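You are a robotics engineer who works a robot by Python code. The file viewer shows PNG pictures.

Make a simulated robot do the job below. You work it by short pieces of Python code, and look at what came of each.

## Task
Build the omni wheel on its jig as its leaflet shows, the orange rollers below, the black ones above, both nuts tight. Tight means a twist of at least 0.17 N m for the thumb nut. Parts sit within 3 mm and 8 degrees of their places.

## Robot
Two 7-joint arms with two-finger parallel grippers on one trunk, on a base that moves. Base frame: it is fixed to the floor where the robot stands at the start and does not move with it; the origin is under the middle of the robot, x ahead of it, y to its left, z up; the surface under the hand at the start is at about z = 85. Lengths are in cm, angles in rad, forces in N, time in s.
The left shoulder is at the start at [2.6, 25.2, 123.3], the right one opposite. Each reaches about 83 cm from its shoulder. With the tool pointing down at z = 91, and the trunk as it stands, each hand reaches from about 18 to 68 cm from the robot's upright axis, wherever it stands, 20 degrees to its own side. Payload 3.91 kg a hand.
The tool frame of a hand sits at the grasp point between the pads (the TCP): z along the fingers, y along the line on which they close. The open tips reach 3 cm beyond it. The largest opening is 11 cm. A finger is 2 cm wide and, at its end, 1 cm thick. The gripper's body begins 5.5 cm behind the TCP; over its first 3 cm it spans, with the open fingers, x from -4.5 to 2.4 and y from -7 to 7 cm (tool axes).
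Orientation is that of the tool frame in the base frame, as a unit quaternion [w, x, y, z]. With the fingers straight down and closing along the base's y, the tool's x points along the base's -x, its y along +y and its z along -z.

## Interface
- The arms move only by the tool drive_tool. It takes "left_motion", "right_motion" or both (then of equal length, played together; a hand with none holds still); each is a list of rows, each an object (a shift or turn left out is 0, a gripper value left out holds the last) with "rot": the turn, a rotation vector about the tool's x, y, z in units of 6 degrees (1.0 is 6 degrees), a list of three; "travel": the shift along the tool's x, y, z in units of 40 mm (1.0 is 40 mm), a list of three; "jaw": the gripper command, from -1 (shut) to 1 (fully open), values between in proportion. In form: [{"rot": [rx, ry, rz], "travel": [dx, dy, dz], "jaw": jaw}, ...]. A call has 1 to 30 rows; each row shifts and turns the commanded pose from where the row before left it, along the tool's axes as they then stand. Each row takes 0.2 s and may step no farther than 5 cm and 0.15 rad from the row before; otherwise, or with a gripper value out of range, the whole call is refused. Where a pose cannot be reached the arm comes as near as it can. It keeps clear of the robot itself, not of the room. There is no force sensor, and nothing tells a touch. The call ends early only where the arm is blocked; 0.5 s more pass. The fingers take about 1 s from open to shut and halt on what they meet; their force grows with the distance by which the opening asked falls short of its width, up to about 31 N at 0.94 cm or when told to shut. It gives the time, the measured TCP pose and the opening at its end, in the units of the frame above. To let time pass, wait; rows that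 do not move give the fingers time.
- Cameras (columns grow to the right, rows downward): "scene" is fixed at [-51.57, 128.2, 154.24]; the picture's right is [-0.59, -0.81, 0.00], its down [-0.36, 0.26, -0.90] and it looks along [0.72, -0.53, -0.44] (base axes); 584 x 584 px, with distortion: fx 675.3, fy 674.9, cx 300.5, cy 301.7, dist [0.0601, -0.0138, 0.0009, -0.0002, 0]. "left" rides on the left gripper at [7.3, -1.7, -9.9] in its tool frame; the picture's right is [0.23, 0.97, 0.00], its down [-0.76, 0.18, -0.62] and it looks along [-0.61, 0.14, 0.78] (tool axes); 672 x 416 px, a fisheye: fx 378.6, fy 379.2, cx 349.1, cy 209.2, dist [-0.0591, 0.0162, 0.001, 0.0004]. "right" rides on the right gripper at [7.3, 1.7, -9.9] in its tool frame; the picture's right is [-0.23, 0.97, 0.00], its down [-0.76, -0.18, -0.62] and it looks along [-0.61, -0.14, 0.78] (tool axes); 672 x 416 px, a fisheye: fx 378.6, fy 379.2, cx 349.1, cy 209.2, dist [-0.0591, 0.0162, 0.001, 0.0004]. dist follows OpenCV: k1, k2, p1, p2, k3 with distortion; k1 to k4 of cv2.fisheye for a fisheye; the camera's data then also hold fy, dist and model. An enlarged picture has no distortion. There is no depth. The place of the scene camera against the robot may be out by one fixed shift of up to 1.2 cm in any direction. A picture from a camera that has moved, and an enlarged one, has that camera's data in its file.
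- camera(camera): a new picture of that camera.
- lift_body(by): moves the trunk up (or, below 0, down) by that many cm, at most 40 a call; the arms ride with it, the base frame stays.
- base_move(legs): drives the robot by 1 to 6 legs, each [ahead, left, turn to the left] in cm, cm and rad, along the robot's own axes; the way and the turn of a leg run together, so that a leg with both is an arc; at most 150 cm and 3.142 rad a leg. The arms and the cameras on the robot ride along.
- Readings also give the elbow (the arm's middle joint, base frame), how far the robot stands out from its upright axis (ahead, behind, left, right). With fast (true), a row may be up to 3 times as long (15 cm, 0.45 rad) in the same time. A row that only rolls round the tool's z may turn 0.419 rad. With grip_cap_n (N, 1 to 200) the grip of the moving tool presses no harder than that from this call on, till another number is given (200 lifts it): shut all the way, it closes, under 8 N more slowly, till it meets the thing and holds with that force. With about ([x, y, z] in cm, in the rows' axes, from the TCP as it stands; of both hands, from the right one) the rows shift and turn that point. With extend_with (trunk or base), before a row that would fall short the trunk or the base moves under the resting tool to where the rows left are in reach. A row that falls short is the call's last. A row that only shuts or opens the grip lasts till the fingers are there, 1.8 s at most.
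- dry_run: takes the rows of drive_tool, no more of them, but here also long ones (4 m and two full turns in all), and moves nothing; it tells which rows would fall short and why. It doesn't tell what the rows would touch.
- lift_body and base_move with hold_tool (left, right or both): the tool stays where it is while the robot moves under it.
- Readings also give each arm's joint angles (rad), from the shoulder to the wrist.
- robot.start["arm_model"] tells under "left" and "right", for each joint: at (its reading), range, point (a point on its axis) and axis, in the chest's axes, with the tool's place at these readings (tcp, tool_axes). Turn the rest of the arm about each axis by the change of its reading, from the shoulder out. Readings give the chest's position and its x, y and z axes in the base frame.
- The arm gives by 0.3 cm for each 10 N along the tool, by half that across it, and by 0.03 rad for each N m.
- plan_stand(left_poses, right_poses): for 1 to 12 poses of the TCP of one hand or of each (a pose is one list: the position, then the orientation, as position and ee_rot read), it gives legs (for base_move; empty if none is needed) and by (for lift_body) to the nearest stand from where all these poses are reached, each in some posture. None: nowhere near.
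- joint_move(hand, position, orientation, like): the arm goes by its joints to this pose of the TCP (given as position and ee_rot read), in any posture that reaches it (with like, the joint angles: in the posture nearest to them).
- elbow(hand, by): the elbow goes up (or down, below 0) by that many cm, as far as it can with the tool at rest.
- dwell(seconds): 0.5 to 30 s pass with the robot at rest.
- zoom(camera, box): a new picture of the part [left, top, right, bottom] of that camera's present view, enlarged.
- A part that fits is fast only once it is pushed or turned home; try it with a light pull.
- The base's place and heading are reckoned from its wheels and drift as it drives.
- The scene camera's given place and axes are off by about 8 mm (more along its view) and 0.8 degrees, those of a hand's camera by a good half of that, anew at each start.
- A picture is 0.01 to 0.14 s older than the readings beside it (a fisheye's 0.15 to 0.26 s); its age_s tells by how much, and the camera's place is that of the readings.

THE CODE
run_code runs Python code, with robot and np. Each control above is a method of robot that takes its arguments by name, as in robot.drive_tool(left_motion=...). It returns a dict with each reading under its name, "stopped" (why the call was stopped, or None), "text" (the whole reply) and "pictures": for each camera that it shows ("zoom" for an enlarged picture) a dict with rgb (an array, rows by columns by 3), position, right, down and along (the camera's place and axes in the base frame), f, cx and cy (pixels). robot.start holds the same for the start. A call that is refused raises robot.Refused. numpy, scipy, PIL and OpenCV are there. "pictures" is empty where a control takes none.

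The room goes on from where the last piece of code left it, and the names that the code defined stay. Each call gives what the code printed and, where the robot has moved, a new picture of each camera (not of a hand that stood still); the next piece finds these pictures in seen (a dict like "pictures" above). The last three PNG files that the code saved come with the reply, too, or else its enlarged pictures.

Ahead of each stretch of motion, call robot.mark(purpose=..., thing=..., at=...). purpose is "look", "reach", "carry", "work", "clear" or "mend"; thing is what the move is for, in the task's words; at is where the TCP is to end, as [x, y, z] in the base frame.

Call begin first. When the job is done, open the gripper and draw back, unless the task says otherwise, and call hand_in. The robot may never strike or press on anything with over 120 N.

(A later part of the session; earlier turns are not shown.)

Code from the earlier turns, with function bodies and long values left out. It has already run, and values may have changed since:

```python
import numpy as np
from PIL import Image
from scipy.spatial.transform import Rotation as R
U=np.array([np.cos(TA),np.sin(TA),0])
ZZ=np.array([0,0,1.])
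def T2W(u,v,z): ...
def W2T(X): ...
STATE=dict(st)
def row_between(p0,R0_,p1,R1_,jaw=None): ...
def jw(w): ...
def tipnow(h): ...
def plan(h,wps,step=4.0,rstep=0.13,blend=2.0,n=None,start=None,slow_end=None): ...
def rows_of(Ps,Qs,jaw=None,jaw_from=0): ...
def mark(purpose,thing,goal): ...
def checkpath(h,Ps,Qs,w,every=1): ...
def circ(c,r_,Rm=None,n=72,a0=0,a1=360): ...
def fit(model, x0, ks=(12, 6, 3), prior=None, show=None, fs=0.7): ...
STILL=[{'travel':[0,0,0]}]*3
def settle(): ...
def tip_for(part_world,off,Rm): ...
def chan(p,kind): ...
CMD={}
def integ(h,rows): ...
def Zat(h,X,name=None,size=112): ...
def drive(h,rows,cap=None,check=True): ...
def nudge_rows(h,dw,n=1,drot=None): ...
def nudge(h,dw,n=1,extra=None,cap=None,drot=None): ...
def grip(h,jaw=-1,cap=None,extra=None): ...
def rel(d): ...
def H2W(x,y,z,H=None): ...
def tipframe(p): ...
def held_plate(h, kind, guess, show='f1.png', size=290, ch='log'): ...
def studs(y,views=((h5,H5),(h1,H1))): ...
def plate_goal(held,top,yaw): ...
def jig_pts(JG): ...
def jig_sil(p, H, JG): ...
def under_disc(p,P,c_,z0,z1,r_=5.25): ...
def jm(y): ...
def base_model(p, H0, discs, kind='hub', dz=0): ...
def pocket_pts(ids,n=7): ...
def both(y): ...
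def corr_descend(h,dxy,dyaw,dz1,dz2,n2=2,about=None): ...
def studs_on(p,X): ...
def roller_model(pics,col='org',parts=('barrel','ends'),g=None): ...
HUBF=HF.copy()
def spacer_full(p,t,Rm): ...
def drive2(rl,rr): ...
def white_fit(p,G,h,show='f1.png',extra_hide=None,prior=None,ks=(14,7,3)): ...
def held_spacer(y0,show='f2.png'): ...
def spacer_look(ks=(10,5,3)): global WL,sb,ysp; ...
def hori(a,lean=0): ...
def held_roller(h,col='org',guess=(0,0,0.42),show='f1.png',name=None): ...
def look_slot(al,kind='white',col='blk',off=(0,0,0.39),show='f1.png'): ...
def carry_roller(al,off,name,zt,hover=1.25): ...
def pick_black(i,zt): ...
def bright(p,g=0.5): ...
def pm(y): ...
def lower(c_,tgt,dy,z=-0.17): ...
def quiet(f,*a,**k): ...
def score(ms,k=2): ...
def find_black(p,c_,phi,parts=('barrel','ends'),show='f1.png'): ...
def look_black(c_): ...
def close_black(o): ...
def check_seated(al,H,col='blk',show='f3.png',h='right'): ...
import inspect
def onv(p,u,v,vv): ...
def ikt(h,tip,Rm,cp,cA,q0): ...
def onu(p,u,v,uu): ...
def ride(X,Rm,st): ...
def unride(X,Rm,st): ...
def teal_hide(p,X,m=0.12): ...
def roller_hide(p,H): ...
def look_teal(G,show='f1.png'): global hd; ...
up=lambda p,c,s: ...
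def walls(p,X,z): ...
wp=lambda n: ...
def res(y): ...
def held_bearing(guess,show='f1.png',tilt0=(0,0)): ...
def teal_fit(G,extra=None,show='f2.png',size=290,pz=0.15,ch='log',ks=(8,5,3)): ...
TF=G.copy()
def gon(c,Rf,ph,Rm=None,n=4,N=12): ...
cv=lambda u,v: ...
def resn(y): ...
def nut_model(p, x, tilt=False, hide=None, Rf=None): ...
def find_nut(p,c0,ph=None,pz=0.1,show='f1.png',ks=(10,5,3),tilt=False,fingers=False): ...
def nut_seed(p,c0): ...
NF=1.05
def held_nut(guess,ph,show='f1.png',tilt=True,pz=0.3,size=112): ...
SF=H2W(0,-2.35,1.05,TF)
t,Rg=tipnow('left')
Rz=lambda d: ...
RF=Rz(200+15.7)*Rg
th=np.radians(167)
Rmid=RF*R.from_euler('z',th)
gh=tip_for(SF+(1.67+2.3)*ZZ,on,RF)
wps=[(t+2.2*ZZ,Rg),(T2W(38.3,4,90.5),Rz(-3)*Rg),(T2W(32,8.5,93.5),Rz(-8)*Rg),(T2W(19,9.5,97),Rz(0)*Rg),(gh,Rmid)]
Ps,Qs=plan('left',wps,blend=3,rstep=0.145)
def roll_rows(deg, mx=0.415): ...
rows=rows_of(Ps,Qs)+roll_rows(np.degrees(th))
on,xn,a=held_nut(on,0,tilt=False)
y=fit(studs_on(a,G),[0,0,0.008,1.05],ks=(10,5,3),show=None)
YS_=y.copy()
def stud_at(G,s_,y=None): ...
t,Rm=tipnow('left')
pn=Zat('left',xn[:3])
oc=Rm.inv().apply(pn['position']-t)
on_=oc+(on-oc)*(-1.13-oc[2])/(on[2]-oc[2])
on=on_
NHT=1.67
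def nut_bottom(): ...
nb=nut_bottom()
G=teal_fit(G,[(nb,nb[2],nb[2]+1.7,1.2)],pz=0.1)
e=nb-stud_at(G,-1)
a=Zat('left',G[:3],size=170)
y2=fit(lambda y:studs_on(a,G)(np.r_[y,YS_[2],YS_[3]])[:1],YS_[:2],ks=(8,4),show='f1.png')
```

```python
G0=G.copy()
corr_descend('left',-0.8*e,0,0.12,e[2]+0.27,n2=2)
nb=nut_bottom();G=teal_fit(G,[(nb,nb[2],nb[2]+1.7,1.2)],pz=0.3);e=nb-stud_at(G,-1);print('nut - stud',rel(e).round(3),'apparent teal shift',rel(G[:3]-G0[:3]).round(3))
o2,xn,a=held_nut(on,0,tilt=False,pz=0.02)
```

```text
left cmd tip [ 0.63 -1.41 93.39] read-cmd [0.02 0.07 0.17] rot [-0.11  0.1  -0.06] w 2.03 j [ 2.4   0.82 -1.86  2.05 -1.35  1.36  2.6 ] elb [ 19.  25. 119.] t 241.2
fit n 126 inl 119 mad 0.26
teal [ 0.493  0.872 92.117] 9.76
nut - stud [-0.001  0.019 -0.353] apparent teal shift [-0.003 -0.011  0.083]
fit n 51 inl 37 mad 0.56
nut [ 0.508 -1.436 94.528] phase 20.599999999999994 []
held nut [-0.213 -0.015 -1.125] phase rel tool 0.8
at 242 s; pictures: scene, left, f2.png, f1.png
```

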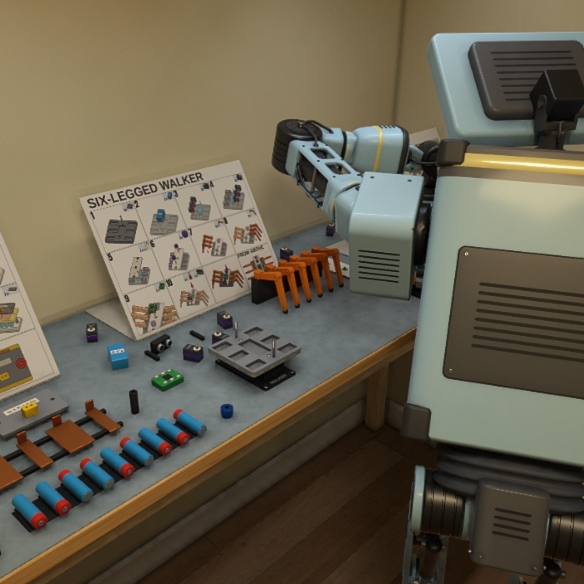

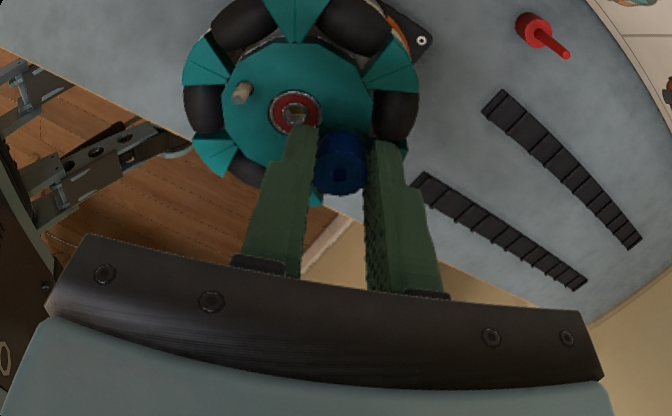

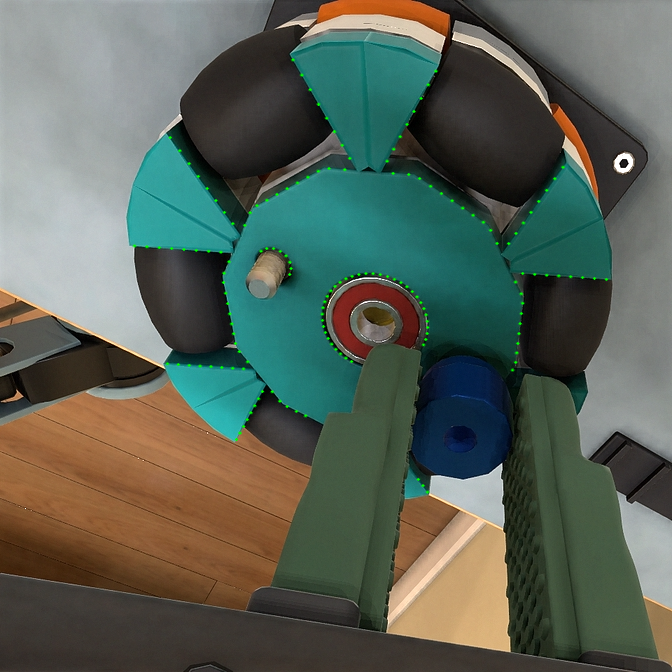

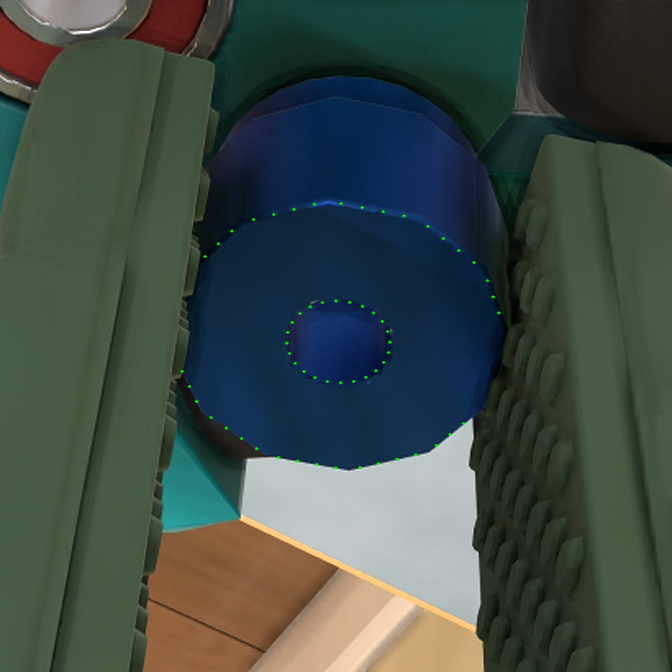

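```python
G1=G.copy();pre=Zat('left',G[:3],size=290)
nudge('left',-0.25*ZZ,2);settle()
nb=nut_bottom();G=teal_fit(G,[(nb,nb[2],nb[2]+1.7,1.2)],pz=0.3,show=None);e=nb-stud_at(G,-1);print('nut - stud',rel(e).round(3),'apparent teal shift',rel(G[:3]-G1[:3]).round(3))
o2,xn,a=held_nut(on,0,tilt=False,pz=0.02)
```

```text
left cmd tip [ 0.63 -1.41 93.14] read-cmd [ 0.11 -0.06  0.  ] rot [-0.15  0.21 -0.03] w 2.03 j [ 2.39  0.82 -1.86  2.06 -1.35  1.36  2.6 ] elb [ 19.  25. 119.] t 242.4
fit n 120 inl 117 mad 0.3
teal [ 0.457  0.857 92.107] 9.92
nut - stud [ 0.028  0.034 -0.594] apparent teal shift [-0.036 -0.015 -0.01 ]
fit n 51 inl 38 mad 0.59
nut [ 0.403 -1.486 94.19 ] phase 29.0 []
held nut [-0.322 -0.001 -1.028] phase rel tool 9.3
at 243 s; pictures: scene, f1.png
```

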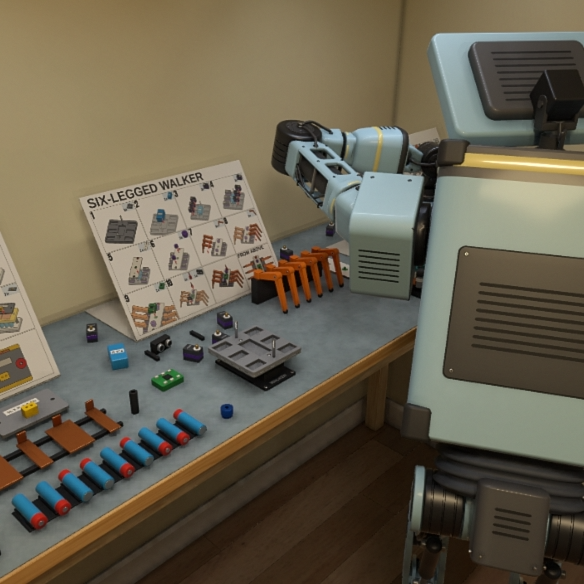

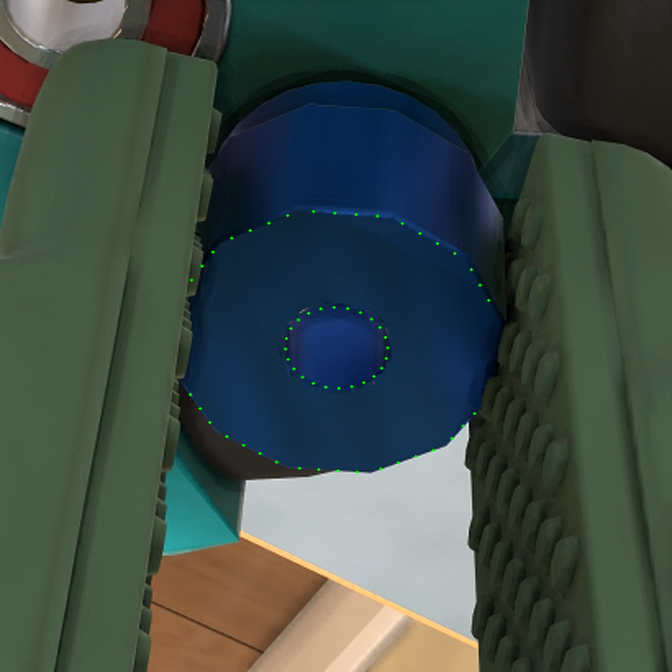

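```python
TF=(G+G1+G0)/3
S_=stud_at(TF,-1);t,Rm=tipnow('left')
AY=np.degrees(xn[3]-HUBF[3])-90;AY=200+(AY-200+15)%30-15;print(AY)
RU=hori(AY);goal=np.r_[S_[:2],TF[2]+0.85]
mark('reach','thumb nut',(goal,RU))
Ps,Qs=plan('left',[(goal,RU)],n=2);drive('left',[{'jaw':jw(3.1)}]+rows_of(Ps,Qs));settle()
def look_nut(s_,h0,ph=None,show='f1.png',others=(),tshow=None,fingers=False):
    # teal pose, then the nut's height on its stud and its facet phase (teal frame)
    S0=stud_at(TF,s_);ex=[(S0,TF[2]+h0,TF[2]+h0+1.7,1.2)]+[(stud_at(TF,o_),TF[2],TF[2]+1.7,1.2) for o_ in others]
    G=teal_fit(TF,ex,pz=0.08,show=tshow,ks=(12,6,3));S=stud_at(G,s_);c0=np.r_[S[:2],G[2]+h0+NHT];a=Zat('left',c0,size=112)
    c1=nut_seed(a,c0) if not fingers else c0
    x=find_nut(a,c1,ph=ph,ks=(10,5,3),pz=0.1,show=show,fingers=fingers)
    o=np.array(a['position']);d=x[:3]-o;k=((S-o)[:2]@d[:2])/(d[:2]@d[:2]);X=o+k*d
    t,Rm=tipframe(a);ty=np.arctan2(*Rm.apply([0,1,0])[1::-1]);ph_t=np.degrees((x[3]-ty+np.pi/12)%(np.pi/6)-np.pi/12)
    out=dict(G=G,S=S,gap=X[2]-G[2]-NHT,ph=np.degrees(x[3]-G[3])%30,pt=ph_t,off=Rm.inv().apply(X-t),yaw=x[3],a=a,lag=np.degrees(G[3]-TF[3]))
    print('gap %.3f side %.3f phase %.1f rel tool %.1f'%(out['gap'],np.linalg.norm((X-S)[:2]),out['ph'],ph_t),'nut in tip frame',out['off'].round(3),'stud-tip',rel(S-t).round(3)[:2]);return out
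LN=look_nut(-1,0.55,ph=xn[3],tshow='f2.png')
```

```text
208.99698011766503
left cmd tip [ 0.5  -1.46 92.94] read-cmd [ 0.06 -0.01 -0.2 ] rot [-0.11 -0.04  0.16] w 3.1 j [ 2.41  0.77 -1.88  2.06 -1.39  1.4   2.82] elb [ 19.  23. 120.] t 244.2
fit n 136 inl 122 mad 0.31
teal [ 0.421  0.873 92.1  ] 9.97
fit n 11 inl 9 mad 0.09
nut [ 1.866 -0.425 94.313] phase 22.599999999999994 []
gap -2.884 side 0.184 phase 23.0 rel tool -6.2 nut in tip frame [-0.002  0.144  2.051] stud-tip [-0.056  0.002]
at 245 s; pictures: scene, left, f2.png, f1.png
```

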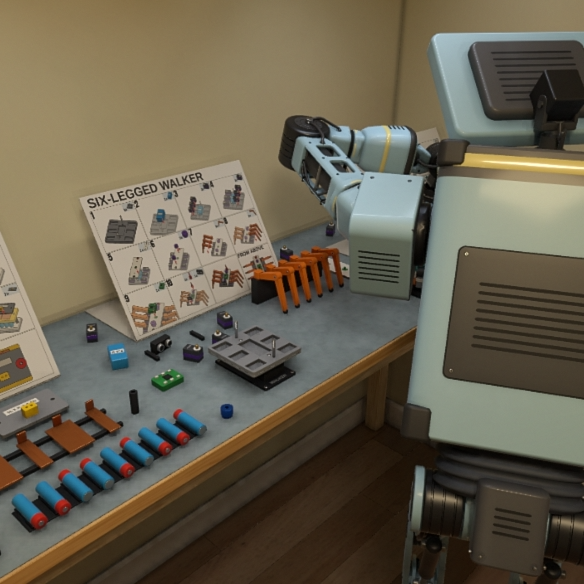

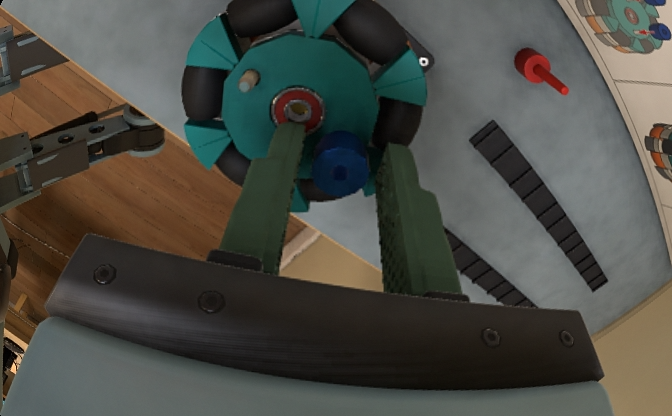

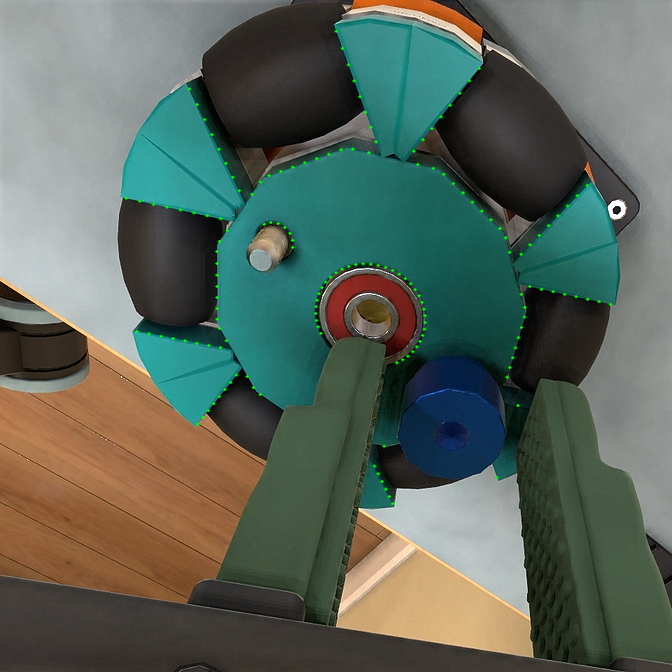

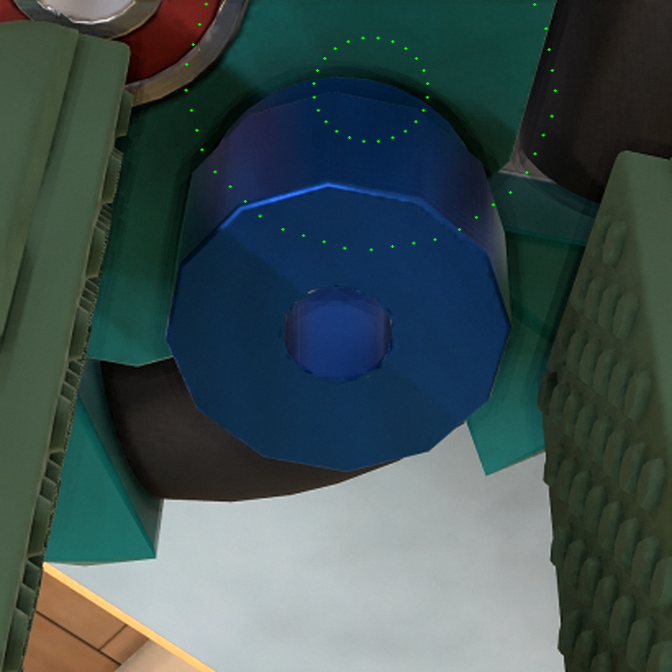

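```python
_chan2=chan
def chan(p,kind):
    if kind=='nut':
        I=p['rgb'].astype(float);return 200*(I[...,2]-I[...,1])/(I.sum(2)+25)
    if kind=='logb': return 60*np.log(p['rgb'][...,2].astype(float)+8)
    return _chan2(p,kind)
def find_nut2(p,c0,ph=None,pz=0.1,show='f1.png',ks=(12,6,3),fingers=False):
    o=np.array(p['position']);az=np.degrees(np.arctan2(o[1]-c0[1],o[0]-c0[0]));t,Rm=tipframe(p)
    def run(ph_,ks_,show_=None):
        P,T=gon(c0,NF,ph_);e1=(o-c0)[:2]/np.linalg.norm((o-c0)[:2]);cs=(P-c0)[:,:2]@e1/NF;far=cs<0.05;near=cs>0.35
        v=np.abs(Rm.inv().apply(P-t)[:,1])<NF*0.9 if fingers else np.ones(len(P),bool)
        def m(x):
            P,T=gon(x[:3],NF,x[3]);return [(p,P[far&v],T[far&v],'nut',0),(p,P[near&v],T[near&v],'logb',0),(p,*circ(x[:3]-NHT*ZZ,0.927,n=12,a0=az-30,a1=az+35),'nut',0)]
        import io,contextlib
        with contextlib.redirect_stdout(io.StringIO()) as f: x=fit(m,np.r_[c0,ph_],ks=ks_,show=show_,prior=lambda x:np.full(3,(x[2]-c0[2])/pz))
        s=f.getvalue().split();return x,int(s[4]),float(s[6]),int(s[2])
    if ph is None:
        rs=[run(p_,ks) for p_ in np.radians([0,10,20])];ph=max(rs,key=lambda r:r[1]-10*r[2])[0][3]
    x,inl,mad,n=run(ph,ks,show);print('nut fit',n,inl,mad);return x
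import io,contextlib
def look_nut(s_,h0,ph=None,show='f1.png',others=(),tshow=None,fingers=False):
    S0=stud_at(TF,s_);ex=[(S0,TF[2]+h0,TF[2]+h0+1.7,1.2)]+[(stud_at(TF,o_),TF[2],TF[2]+1.7,1.2) for o_ in others]
    G=teal_fit(TF,ex,pz=0.08,show=tshow,ks=(12,6,3));S=stud_at(G,s_);c0=np.r_[S[:2],G[2]+h0+NHT];a=Zat('left',c0,size=112)
    x=find_nut2(a,c0,ph=ph,show=show,fingers=fingers)
    o=np.array(a['position']);d=x[:3]-o;k=((S-o)[:2]@d[:2])/(d[:2]@d[:2]);X=o+k*d
    t,Rm=tipframe(a);ty=np.arctan2(*Rm.apply([0,1,0])[1::-1]);ph_t=np.degrees((x[3]-ty+np.pi/12)%(np.pi/6)-np.pi/12)
    out=dict(G=G,S=S,gap=X[2]-G[2]-NHT,ph=np.degrees(x[3]-G[3])%30,pt=ph_t,off=Rm.inv().apply(X-t),yaw=x[3],a=a,lag=np.degrees(G[3]-TF[3]),x=x)
    print('gap %.3f (by size %.2f) side %.3f phase %.1f rel tool %.1f'%(out['gap'],x[2]-G[2]-NHT,np.linalg.norm((X-S)[:2]),out['ph'],ph_t),'nut in tip frame',out['off'].round(3),'stud-tip',rel(S-t).round(3)[:2]);return out
LN=look_nut(-1,0.55)
```

```text
fit n 132 inl 120 mad 0.3
teal [ 0.421  0.873 92.102] 9.97
nut fit 54 50 0.39
gap 0.431 (by size 0.47) side 0.004 phase 29.9 rel tool 0.7 nut in tip frame [-0.051 -0.029 -1.267] stud-tip [-0.055  0.002]
at 245 s; pictures: f1.png
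```

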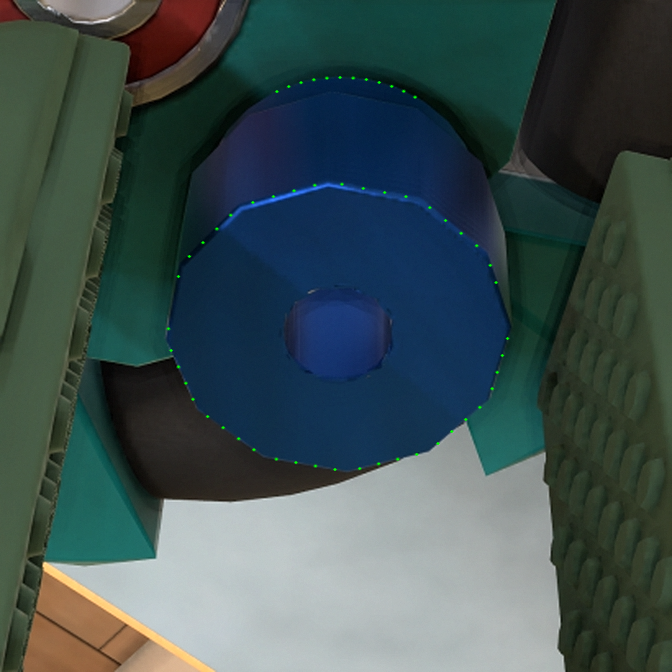

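```python
rows=nudge_rows('left',-0.04*U-0.08*ZZ,1);rows[0]['jaw']=-1.0
rows=rows+[{'jaw':-1.0}]+roll_rows(-300)
print(robot.dry_run(left_motion=rows+roll_rows(-25))['text'])
mark('work','thumb nut',tipnow('left'))
drive('left',rows,cap=16);settle()
LN1=look_nut(-1,0.35,fingers=True,tshow='f2.png')
```

```text
every row is in reach
left cmd tip [ 0.46 -1.46 92.86] read-cmd [ 0.08 -0.1   0.03] rot [-0.09  0.07  0.14] w 1.99 j [ 2.19  0.79 -1.66  2.05 -1.48  1.53 -2.4 ] elb [ 19.  23. 116.] t 248.6
fit n 119 inl 109 mad 0.2
teal [ 0.437  0.902 92.202] 9.6
nut fit 47 47 0.23
gap 0.328 (by size 0.37) side 0.000 phase 7.0 rel tool 7.1 nut in tip frame [ 0.031 -0.016 -1.344] stud-tip [-0.015  0.031]
at 249 s; pictures: scene, left, f2.png, f1.png
```

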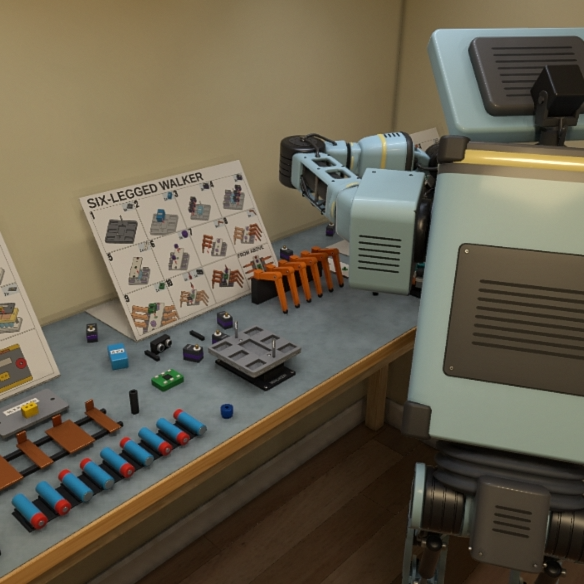

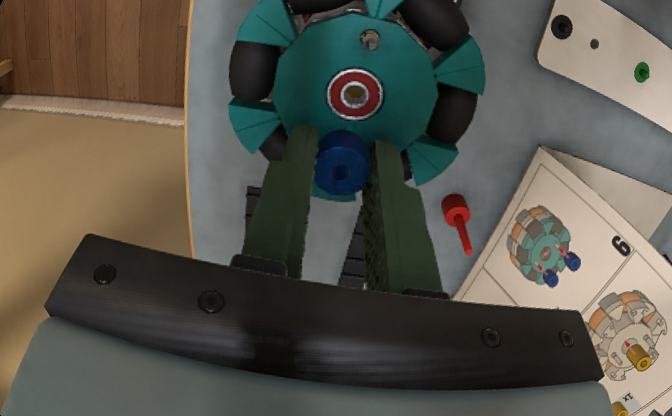

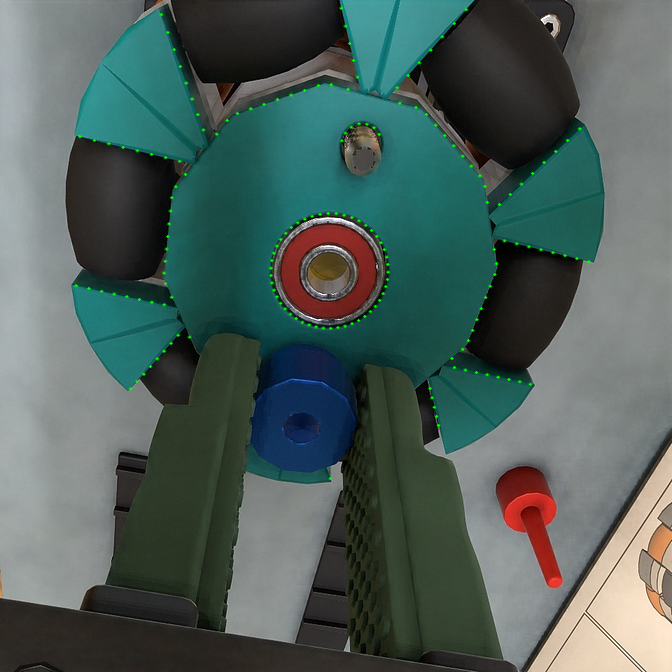

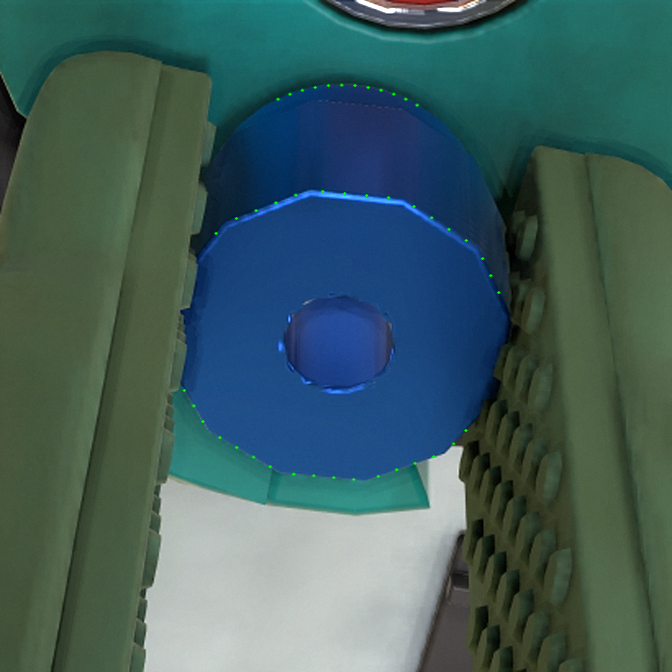

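```python
def stroke(back,fwd,dz=0.09,cap=16,dxy=(0,0,0)):
    # open, wind back, close (following the nut down), screw clockwise
    r1=[{'jaw':jw(3.1)}]+roll_rows(back)
    save=CMD['left'];integ('left',r1);r2=nudge_rows('left',np.array(dxy)-dz*ZZ,1);CMD['left']=save
    r2[0]['jaw']=-1.0;rows=r1+r2+[{'jaw':-1.0}]+roll_rows(-fwd)
    mark('work','thumb nut',(tipnow('left')[0]-dz*ZZ,tipnow('left')[1]))
    drive('left',rows,cap=cap);settle()
h=LN1['gap']
for i,(bk,fw) in enumerate([(300,320),(320,320),(320,320)]):
    stroke(bk,fw,dz=0.09 if i else 0.07)
    LN=look_nut(-1,max(h-0.09,0),fingers=True);print('sank',round(h-LN['gap'],3));h=LN['gap']
    if h<0.09 or STATE['left_width']>2.2: break
```

```text
left cmd tip [ 0.46 -1.46 92.79] read-cmd [0.08 0.09 0.  ] rot [-0.09 -0.07  0.26] w 2.09 j [ 2.21  0.79 -1.66  2.06 -1.48  1.54 -2.74] elb [ 19.  23. 116.] t 257.4
fit n 119 inl 103 mad 0.5
teal [ 0.416  0.898 92.26 ] 10.2
nut fit 44 41 0.36
gap 0.276 (by size 0.28) side 0.005 phase 13.7 rel tool 4.4 nut in tip frame [ 0.02  -0.013 -1.42 ] stud-tip [-0.011  0.027]
sank 0.052
Traceback (most recent call last):
  File "code168", line 10, in <module>
    stroke(bk,fw,dz=0.09 if i else 0.07)
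    ~~~~~~^^^^^^^^^^^^^^^^^^^^^^^^^^^^^^
  File "code168", line 7, in stroke
    drive('left',rows,cap=cap);settle()
    ~~~~~^^^^^^^^^^^^^^^^^^^^^
  File "code67", line 31, in drive
    tx=robot.dry_run(**{h+'_motion':rows})['text']
       ~~~~~~~~~~~~~^^^^^^^^^^^^^^^^^^^^^^
Refused: the rows must be a list of 1 to 30 entries
at 258 s; pictures: scene, left, f1.png
```

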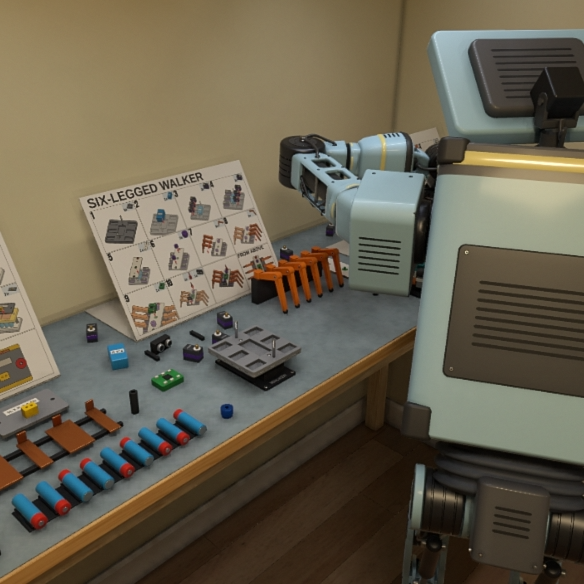

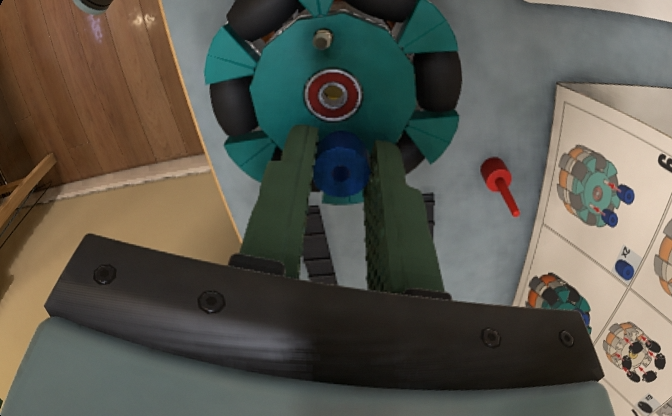

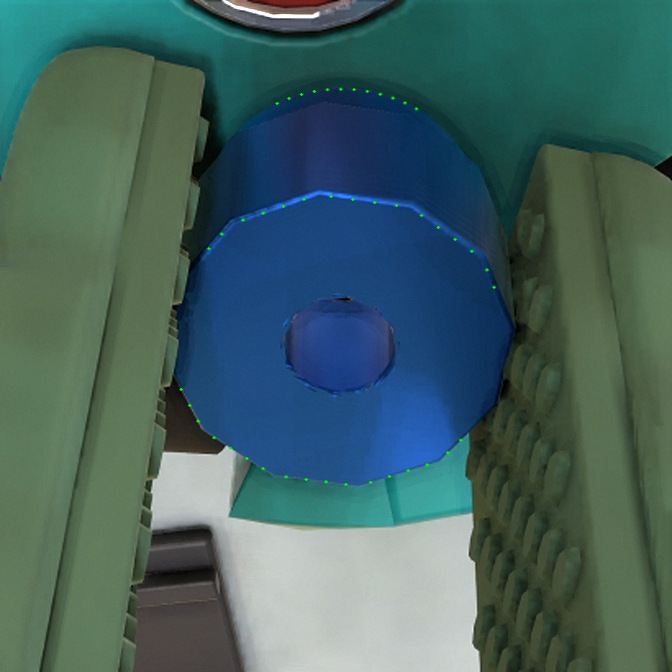

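```python
def stroke(back,fwd,cap=16):
    rows=[{'jaw':jw(3.1)}]+roll_rows(back)+[{'jaw':-1.0}]+roll_rows(-fwd)
    mark('work','thumb nut',tipnow('left'));drive('left',rows,cap=cap);settle()
for i in range(2):
    stroke(320,320)
    LN=look_nut(-1,max(h-0.08,0),fingers=True,show='f1.png' if i==0 else 'f2.png');print('sank',round(h-LN['gap'],3));h=LN['gap']
    if h<0.1: break
```

```text
left cmd tip [ 0.46 -1.46 92.79] read-cmd [0.06 0.06 0.02] rot [-0.06  0.25  0.18] w 1.98 j [ 2.21  0.79 -1.66  2.05 -1.47  1.53 -2.75] elb [ 19.  23. 116.] t 265.4
fit n 127 inl 113 mad 0.3
teal [ 0.41   0.855 92.145] 9.64
nut fit 46 44 0.24
gap 0.133 (by size 0.21) side 0.021 phase 18.1 rel tool 8.2 nut in tip frame [-0.029 -0.016 -1.163] stud-tip [-0.04  -0.016]
sank 0.143
left cmd tip [ 0.46 -1.46 92.79] read-cmd [0.11 0.07 0.16] rot [0.09 0.07 0.26] w 1.97 j [ 2.19  0.79 -1.65  2.05 -1.48  1.54 -2.75] elb [ 19.  23. 116.] t 273.6
fit n 121 inl 114 mad 0.22
teal [ 0.427  0.854 92.074] 9.43
nut fit 48 46 0.29
gap 0.052 (by size 0.09) side 0.006 phase 2.7 rel tool -7.3 nut in tip frame [-0.025 -0.02  -1.01 ] stud-tip [-0.031 -0.017]
sank 0.081
at 274 s; pictures: scene, f1.png, f2.png
```

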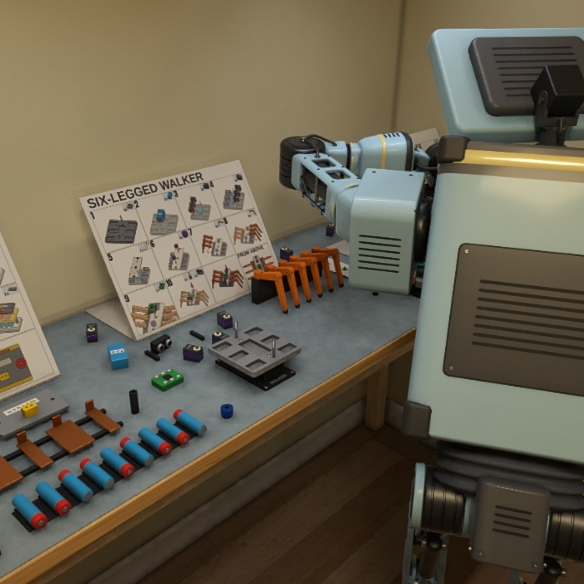

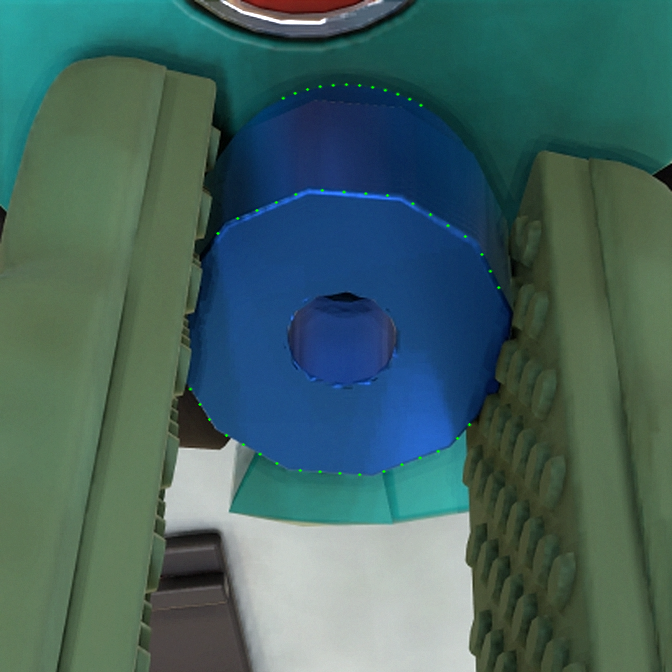

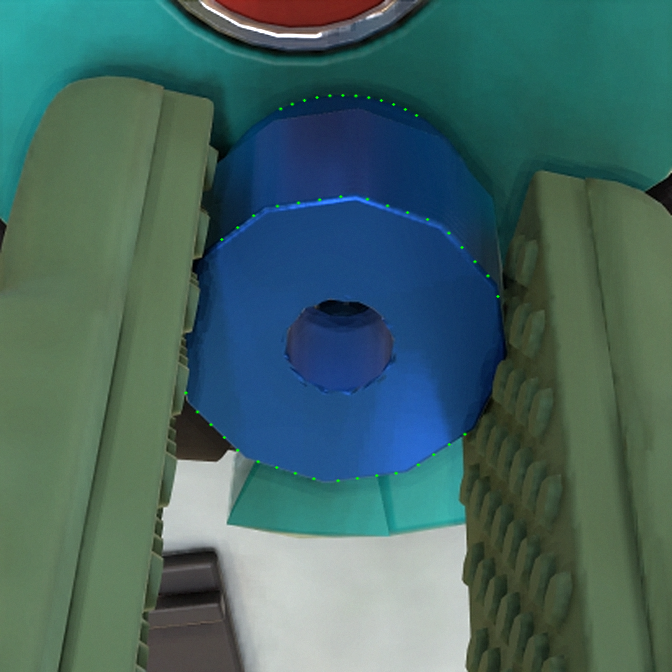

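```python
r1=[{'jaw':jw(3.1)}]+roll_rows(320)
save=CMD['left'];integ('left',r1);r2=nudge_rows('left',-0.2*ZZ-0.02*U,1);CMD['left']=save
r2[0]['jaw']=-1.0
mark('work','thumb nut',(tipnow('left')[0]-0.2*ZZ,tipnow('left')[1]))
drive('left',r1+r2+[{'jaw':-1.0}]+roll_rows(-225),cap=16);settle()
prev=LN;LN=look_nut(-1,0.02,fingers=True,tshow='f2.png');print('phase if it followed',(prev['ph']-225)%30,'if not',prev['ph'])
```

```text
left cmd tip [ 0.44 -1.46 92.59] read-cmd [ 0.1  -0.05  0.07] rot [0.01 0.11 0.14] w 2.09 j [ 2.27  0.79 -1.72  2.05 -1.45  1.5  -1.09] elb [ 19.  23. 116.] t 280.8
fit n 124 inl 108 mad 0.24
teal [ 0.374  0.848 92.078] 9.38
nut fit 44 40 0.37
gap 0.018 (by size 0.04) side 0.016 phase 14.8 rel tool -0.3 nut in tip frame [ 0.06  -0.025 -1.179] stud-tip [-0.066 -0.023]
phase if it followed 17.715880780756322 if not 2.7158807807563177
at 281 s; pictures: scene, left, f2.png, f1.png
```

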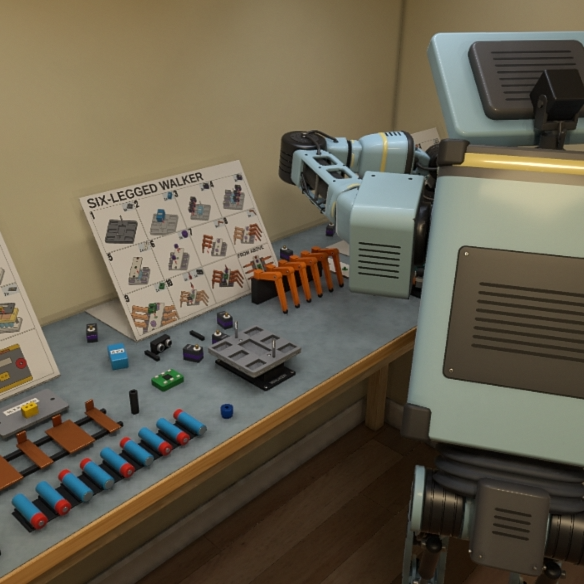

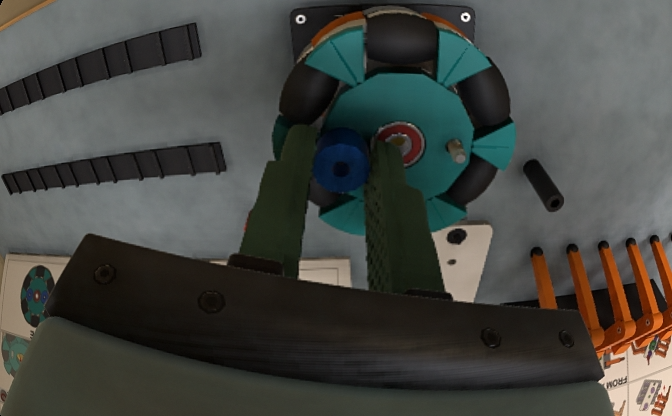

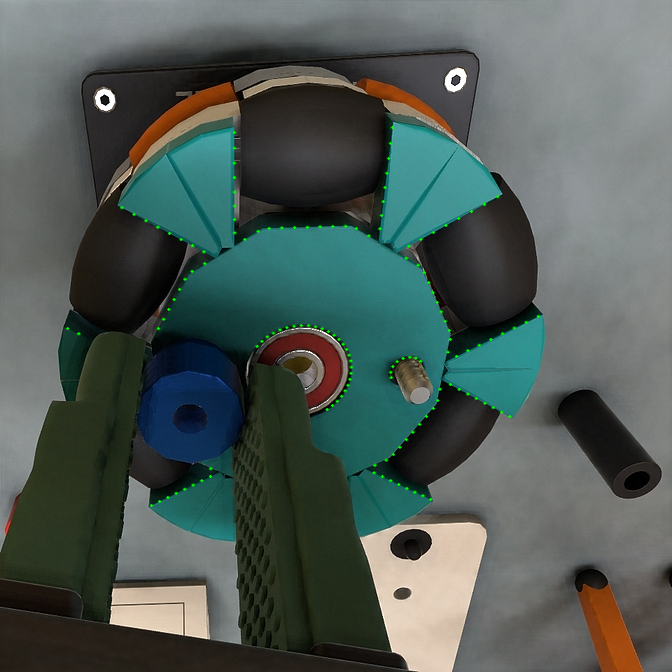

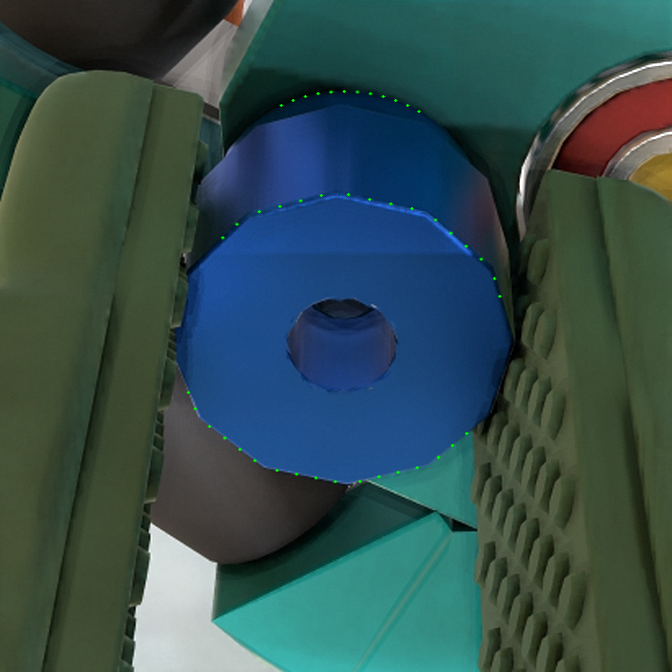

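```python
def turn(deg,cap=16,mx=0.2,s_=-1,others=(),show='f1.png'):
    global LN
    prev=LN;mark('work','thumb nut',tipnow('left'));drive('left',roll_rows(-deg,mx),cap=cap);settle()
    LN=look_nut(s_,0.0,fingers=True,others=others,show=show)
    t,Rm=tipnow('left');ty=np.degrees(np.arctan2(*Rm.apply([0,1,0])[1::-1]));rd=np.degrees((LN['a']['tool'][1]*Rm.inv()).as_rotvec()[2])
    LN['twist']=rd-np.degrees(LN['G'][3])
    print('phase %.1f; followed would be %.1f, stuck %.1f; hand yaw - cmd (teal frame, offset) %.2f'%(LN['ph'],(prev['ph']-deg)%30,prev['ph'],LN['twist']))
turn(50)
```

```text
left cmd tip [ 0.44 -1.46 92.59] read-cmd [ 0.09 -0.14  0.05] rot [ 0.05  0.1  -0.05] w 2.09 j [ 2.23  0.79 -1.68  2.05 -1.46  1.52 -1.96] elb [ 19.  23. 116.] t 282.7
fit n 127 inl 121 mad 0.25
teal [ 0.419  0.849 92.145] 9.26
nut fit 46 45 0.25
gap 0.013 (by size 0.05) side 0.019 phase 14.2 rel tool -10.9 nut in tip frame [-0.004 -0.015 -1.241] stud-tip [-0.026 -0.022]
phase 14.2; followed would be 24.8, stuck 14.8; hand yaw - cmd (teal frame, offset) -9.30
at 283 s; pictures: scene, left, f1.png
```

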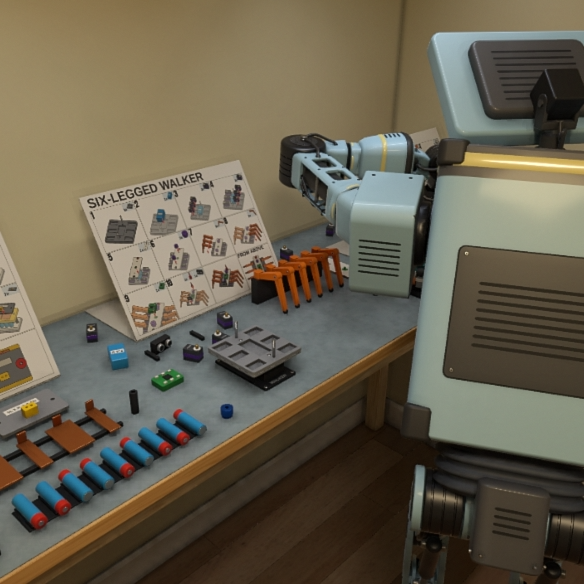

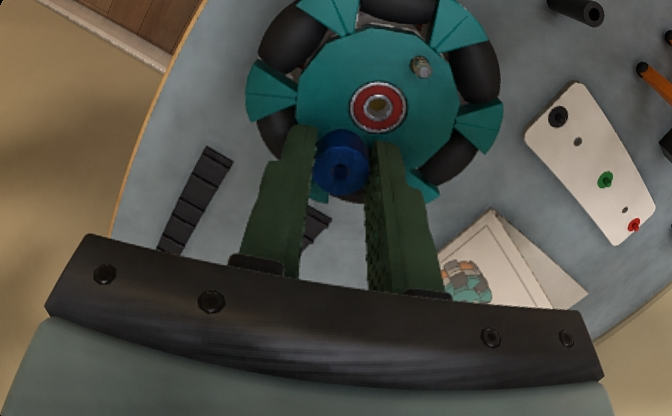

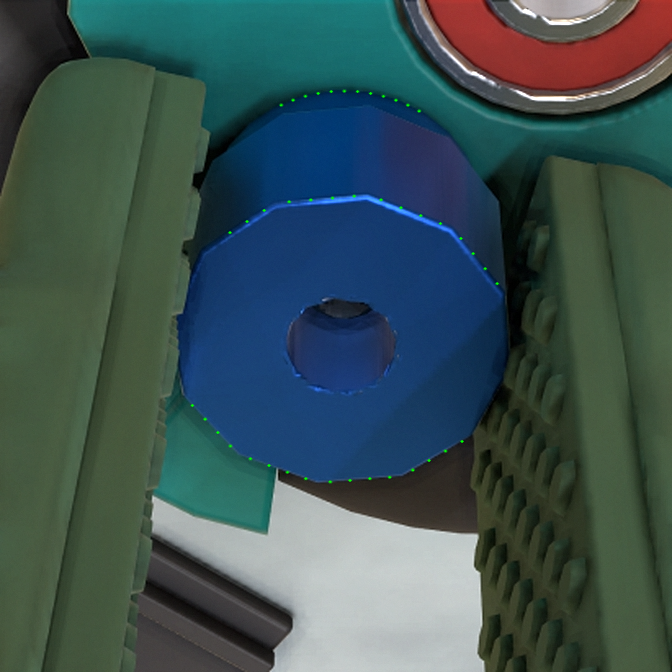

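```python
mark('work','thumb nut',tipnow('left'))
drive('left',[{'jaw':-1.0}]+STILL[:1],cap=200)
L0_=look_nut(-1,0.0,fingers=True,show=None);t,Rm=tipnow('left');print('twist before',np.degrees((L0_['a']['tool'][1]*Rm.inv()).as_rotvec()[2])-np.degrees(L0_['G'][3]),STATE['left_joint angles'][6])
LN=L0_;turn(22,cap=200,mx=0.1);print(STATE['left_joint angles'][6])
```

```text
left cmd tip [ 0.44 -1.46 92.59] read-cmd [ 0.09 -0.14  0.05] rot [0.15 0.05 0.21] w 2.09 j [ 2.23  0.79 -1.68  2.05 -1.46  1.52 -1.96] elb [ 19.  23. 116.] t 283.6
fit n 126 inl 120 mad 0.27
teal [ 0.419  0.849 92.144] 9.26
nut fit 46 46 0.3
gap 0.011 (by size 0.05) side 0.019 phase 14.1 rel tool -11.0 nut in tip frame [-0.004 -0.015 -1.24 ] stud-tip [-0.026 -0.022]
twist before -9.298243769809341 -1.963
left cmd tip [ 0.44 -1.46 92.59] read-cmd [ 0.09 -0.14  0.06] rot [0.07 0.09 0.56] w 1.96 j [ 2.23  0.79 -1.68  2.05 -1.46  1.53 -2.34] elb [ 19.  23. 116.] t 285.2
fit n 128 inl 118 mad 0.23
teal [ 0.417  0.859 92.13 ] 9.33
nut fit 47 47 0.22
gap 0.005 (by size 0.05) side 0.011 phase 11.9 rel tool 8.4 nut in tip frame [-0.008 -0.016 -1.22 ] stud-tip [-0.026 -0.012]
phase 11.9; followed would be 22.1, stuck 14.1; hand yaw - cmd (teal frame, offset) -8.87
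-2.34
at 286 s; pictures: scene, left, f1.png
```

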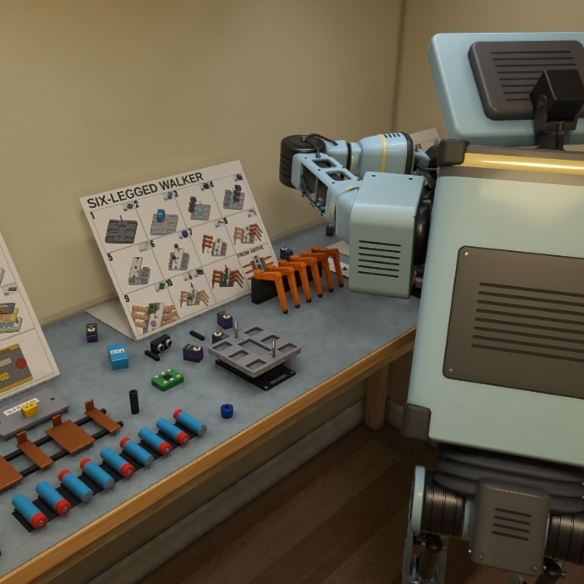

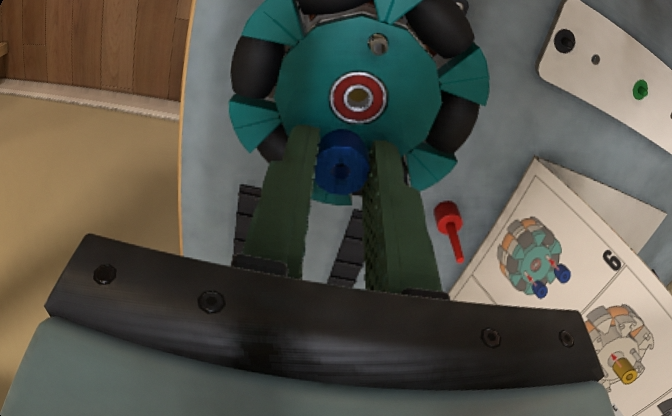

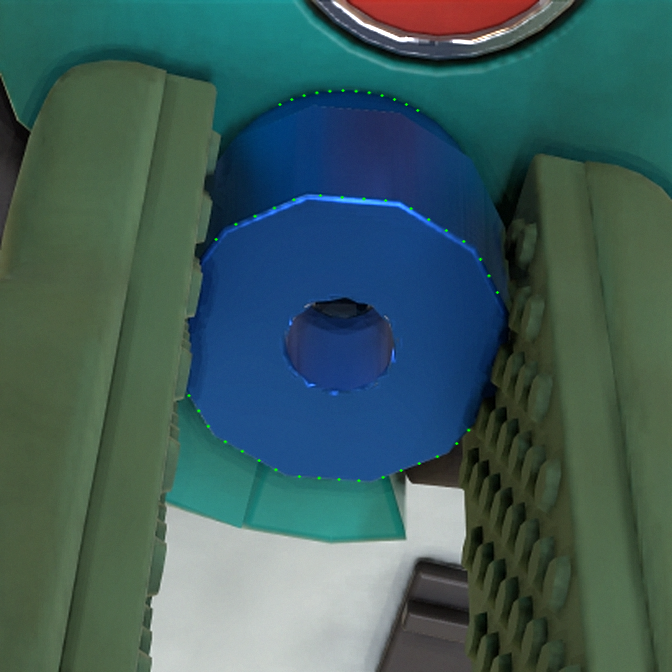

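```python
turn(8,cap=200,mx=0.07);print(STATE['left_joint angles'][6],STATE['left_width'])
```

```text
left cmd tip [ 0.44 -1.46 92.59] read-cmd [ 0.11 -0.12  0.08] rot [0.16 0.01 0.75] w 1.96 j [ 2.22  0.79 -1.67  2.06 -1.46  1.53 -2.48] elb [ 20.  23. 115.] t 286.6
fit n 125 inl 116 mad 0.24
teal [ 0.421  0.856 92.117] 9.25
nut fit 48 47 0.26
gap 0.006 (by size 0.06) side 0.011 phase 5.2 rel tool 9.5 nut in tip frame [-0.016 -0.015 -1.207] stud-tip [-0.024 -0.015]
phase 5.2; followed would be 3.9, stuck 11.9; hand yaw - cmd (teal frame, offset) -8.72
-2.478 1.96
at 287 s; pictures: scene, left, f1.png
```

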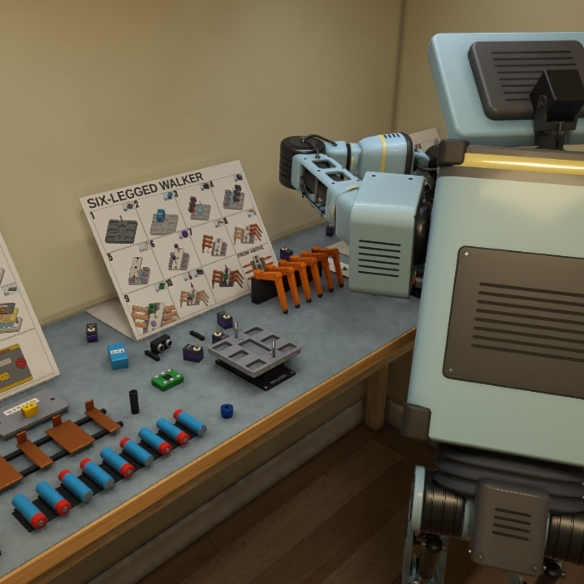

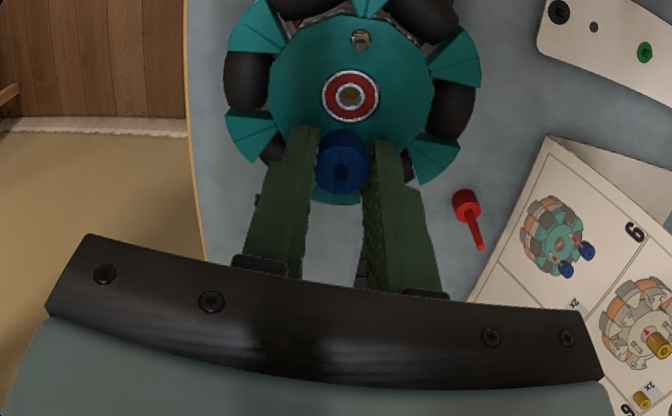

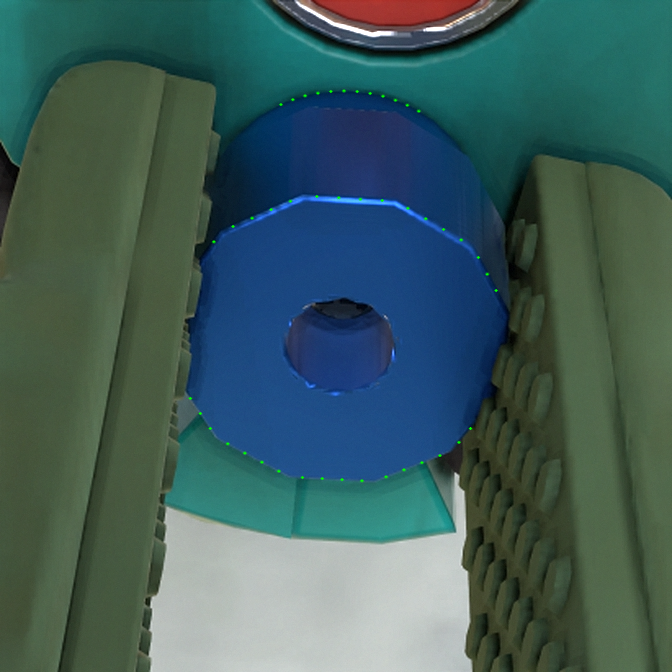

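```python
tw=LN['twist'];mark('clear','thumb nut',tipnow('left'))
grip('left',jw(3.4),cap=16);settle()
LN=look_nut(-1,0.0,tshow='f2.png');t,Rm=tipnow('left');tw0=np.degrees((LN['a']['tool'][1]*Rm.inv()).as_rotvec()[2])-np.degrees(LN['G'][3]);print('twist',tw-tw0,'torque',np.radians(tw-tw0)/0.03)
a=Zat('left',LN['G'][:3],size=170);y2=fit(lambda y:studs_on(a,LN['G'])(np.r_[y[:2],0,YS_[3]])[:1],YS_[:2],ks=(8,4),show=None);print('near stud rel teal',y2)
```

```text
left cmd tip [ 0.44 -1.46 92.59] read-cmd [ 0.06 -0.09  0.03] rot [0.08 0.08 0.18] w 3.47 j [ 2.22  0.79 -1.67  2.06 -1.46  1.53 -2.48] elb [ 20.  23. 115.] t 288.4
fit n 119 inl 113 mad 0.24
teal [ 0.467  0.807 92.153] 9.38
nut fit 57 55 0.25
gap 0.011 (by size 0.06) side 0.005 phase 5.0 rel tool 10.0 nut in tip frame [-0.06   0.035 -1.248] stud-tip [ 0.026 -0.064]
twist 0.646589891630855 torque 0.3761707506357249
fit n 19 inl 10 mad 0.75
near stud rel teal [-0.029  0.037]
at 289 s; pictures: scene, left, f2.png, f1.png
```

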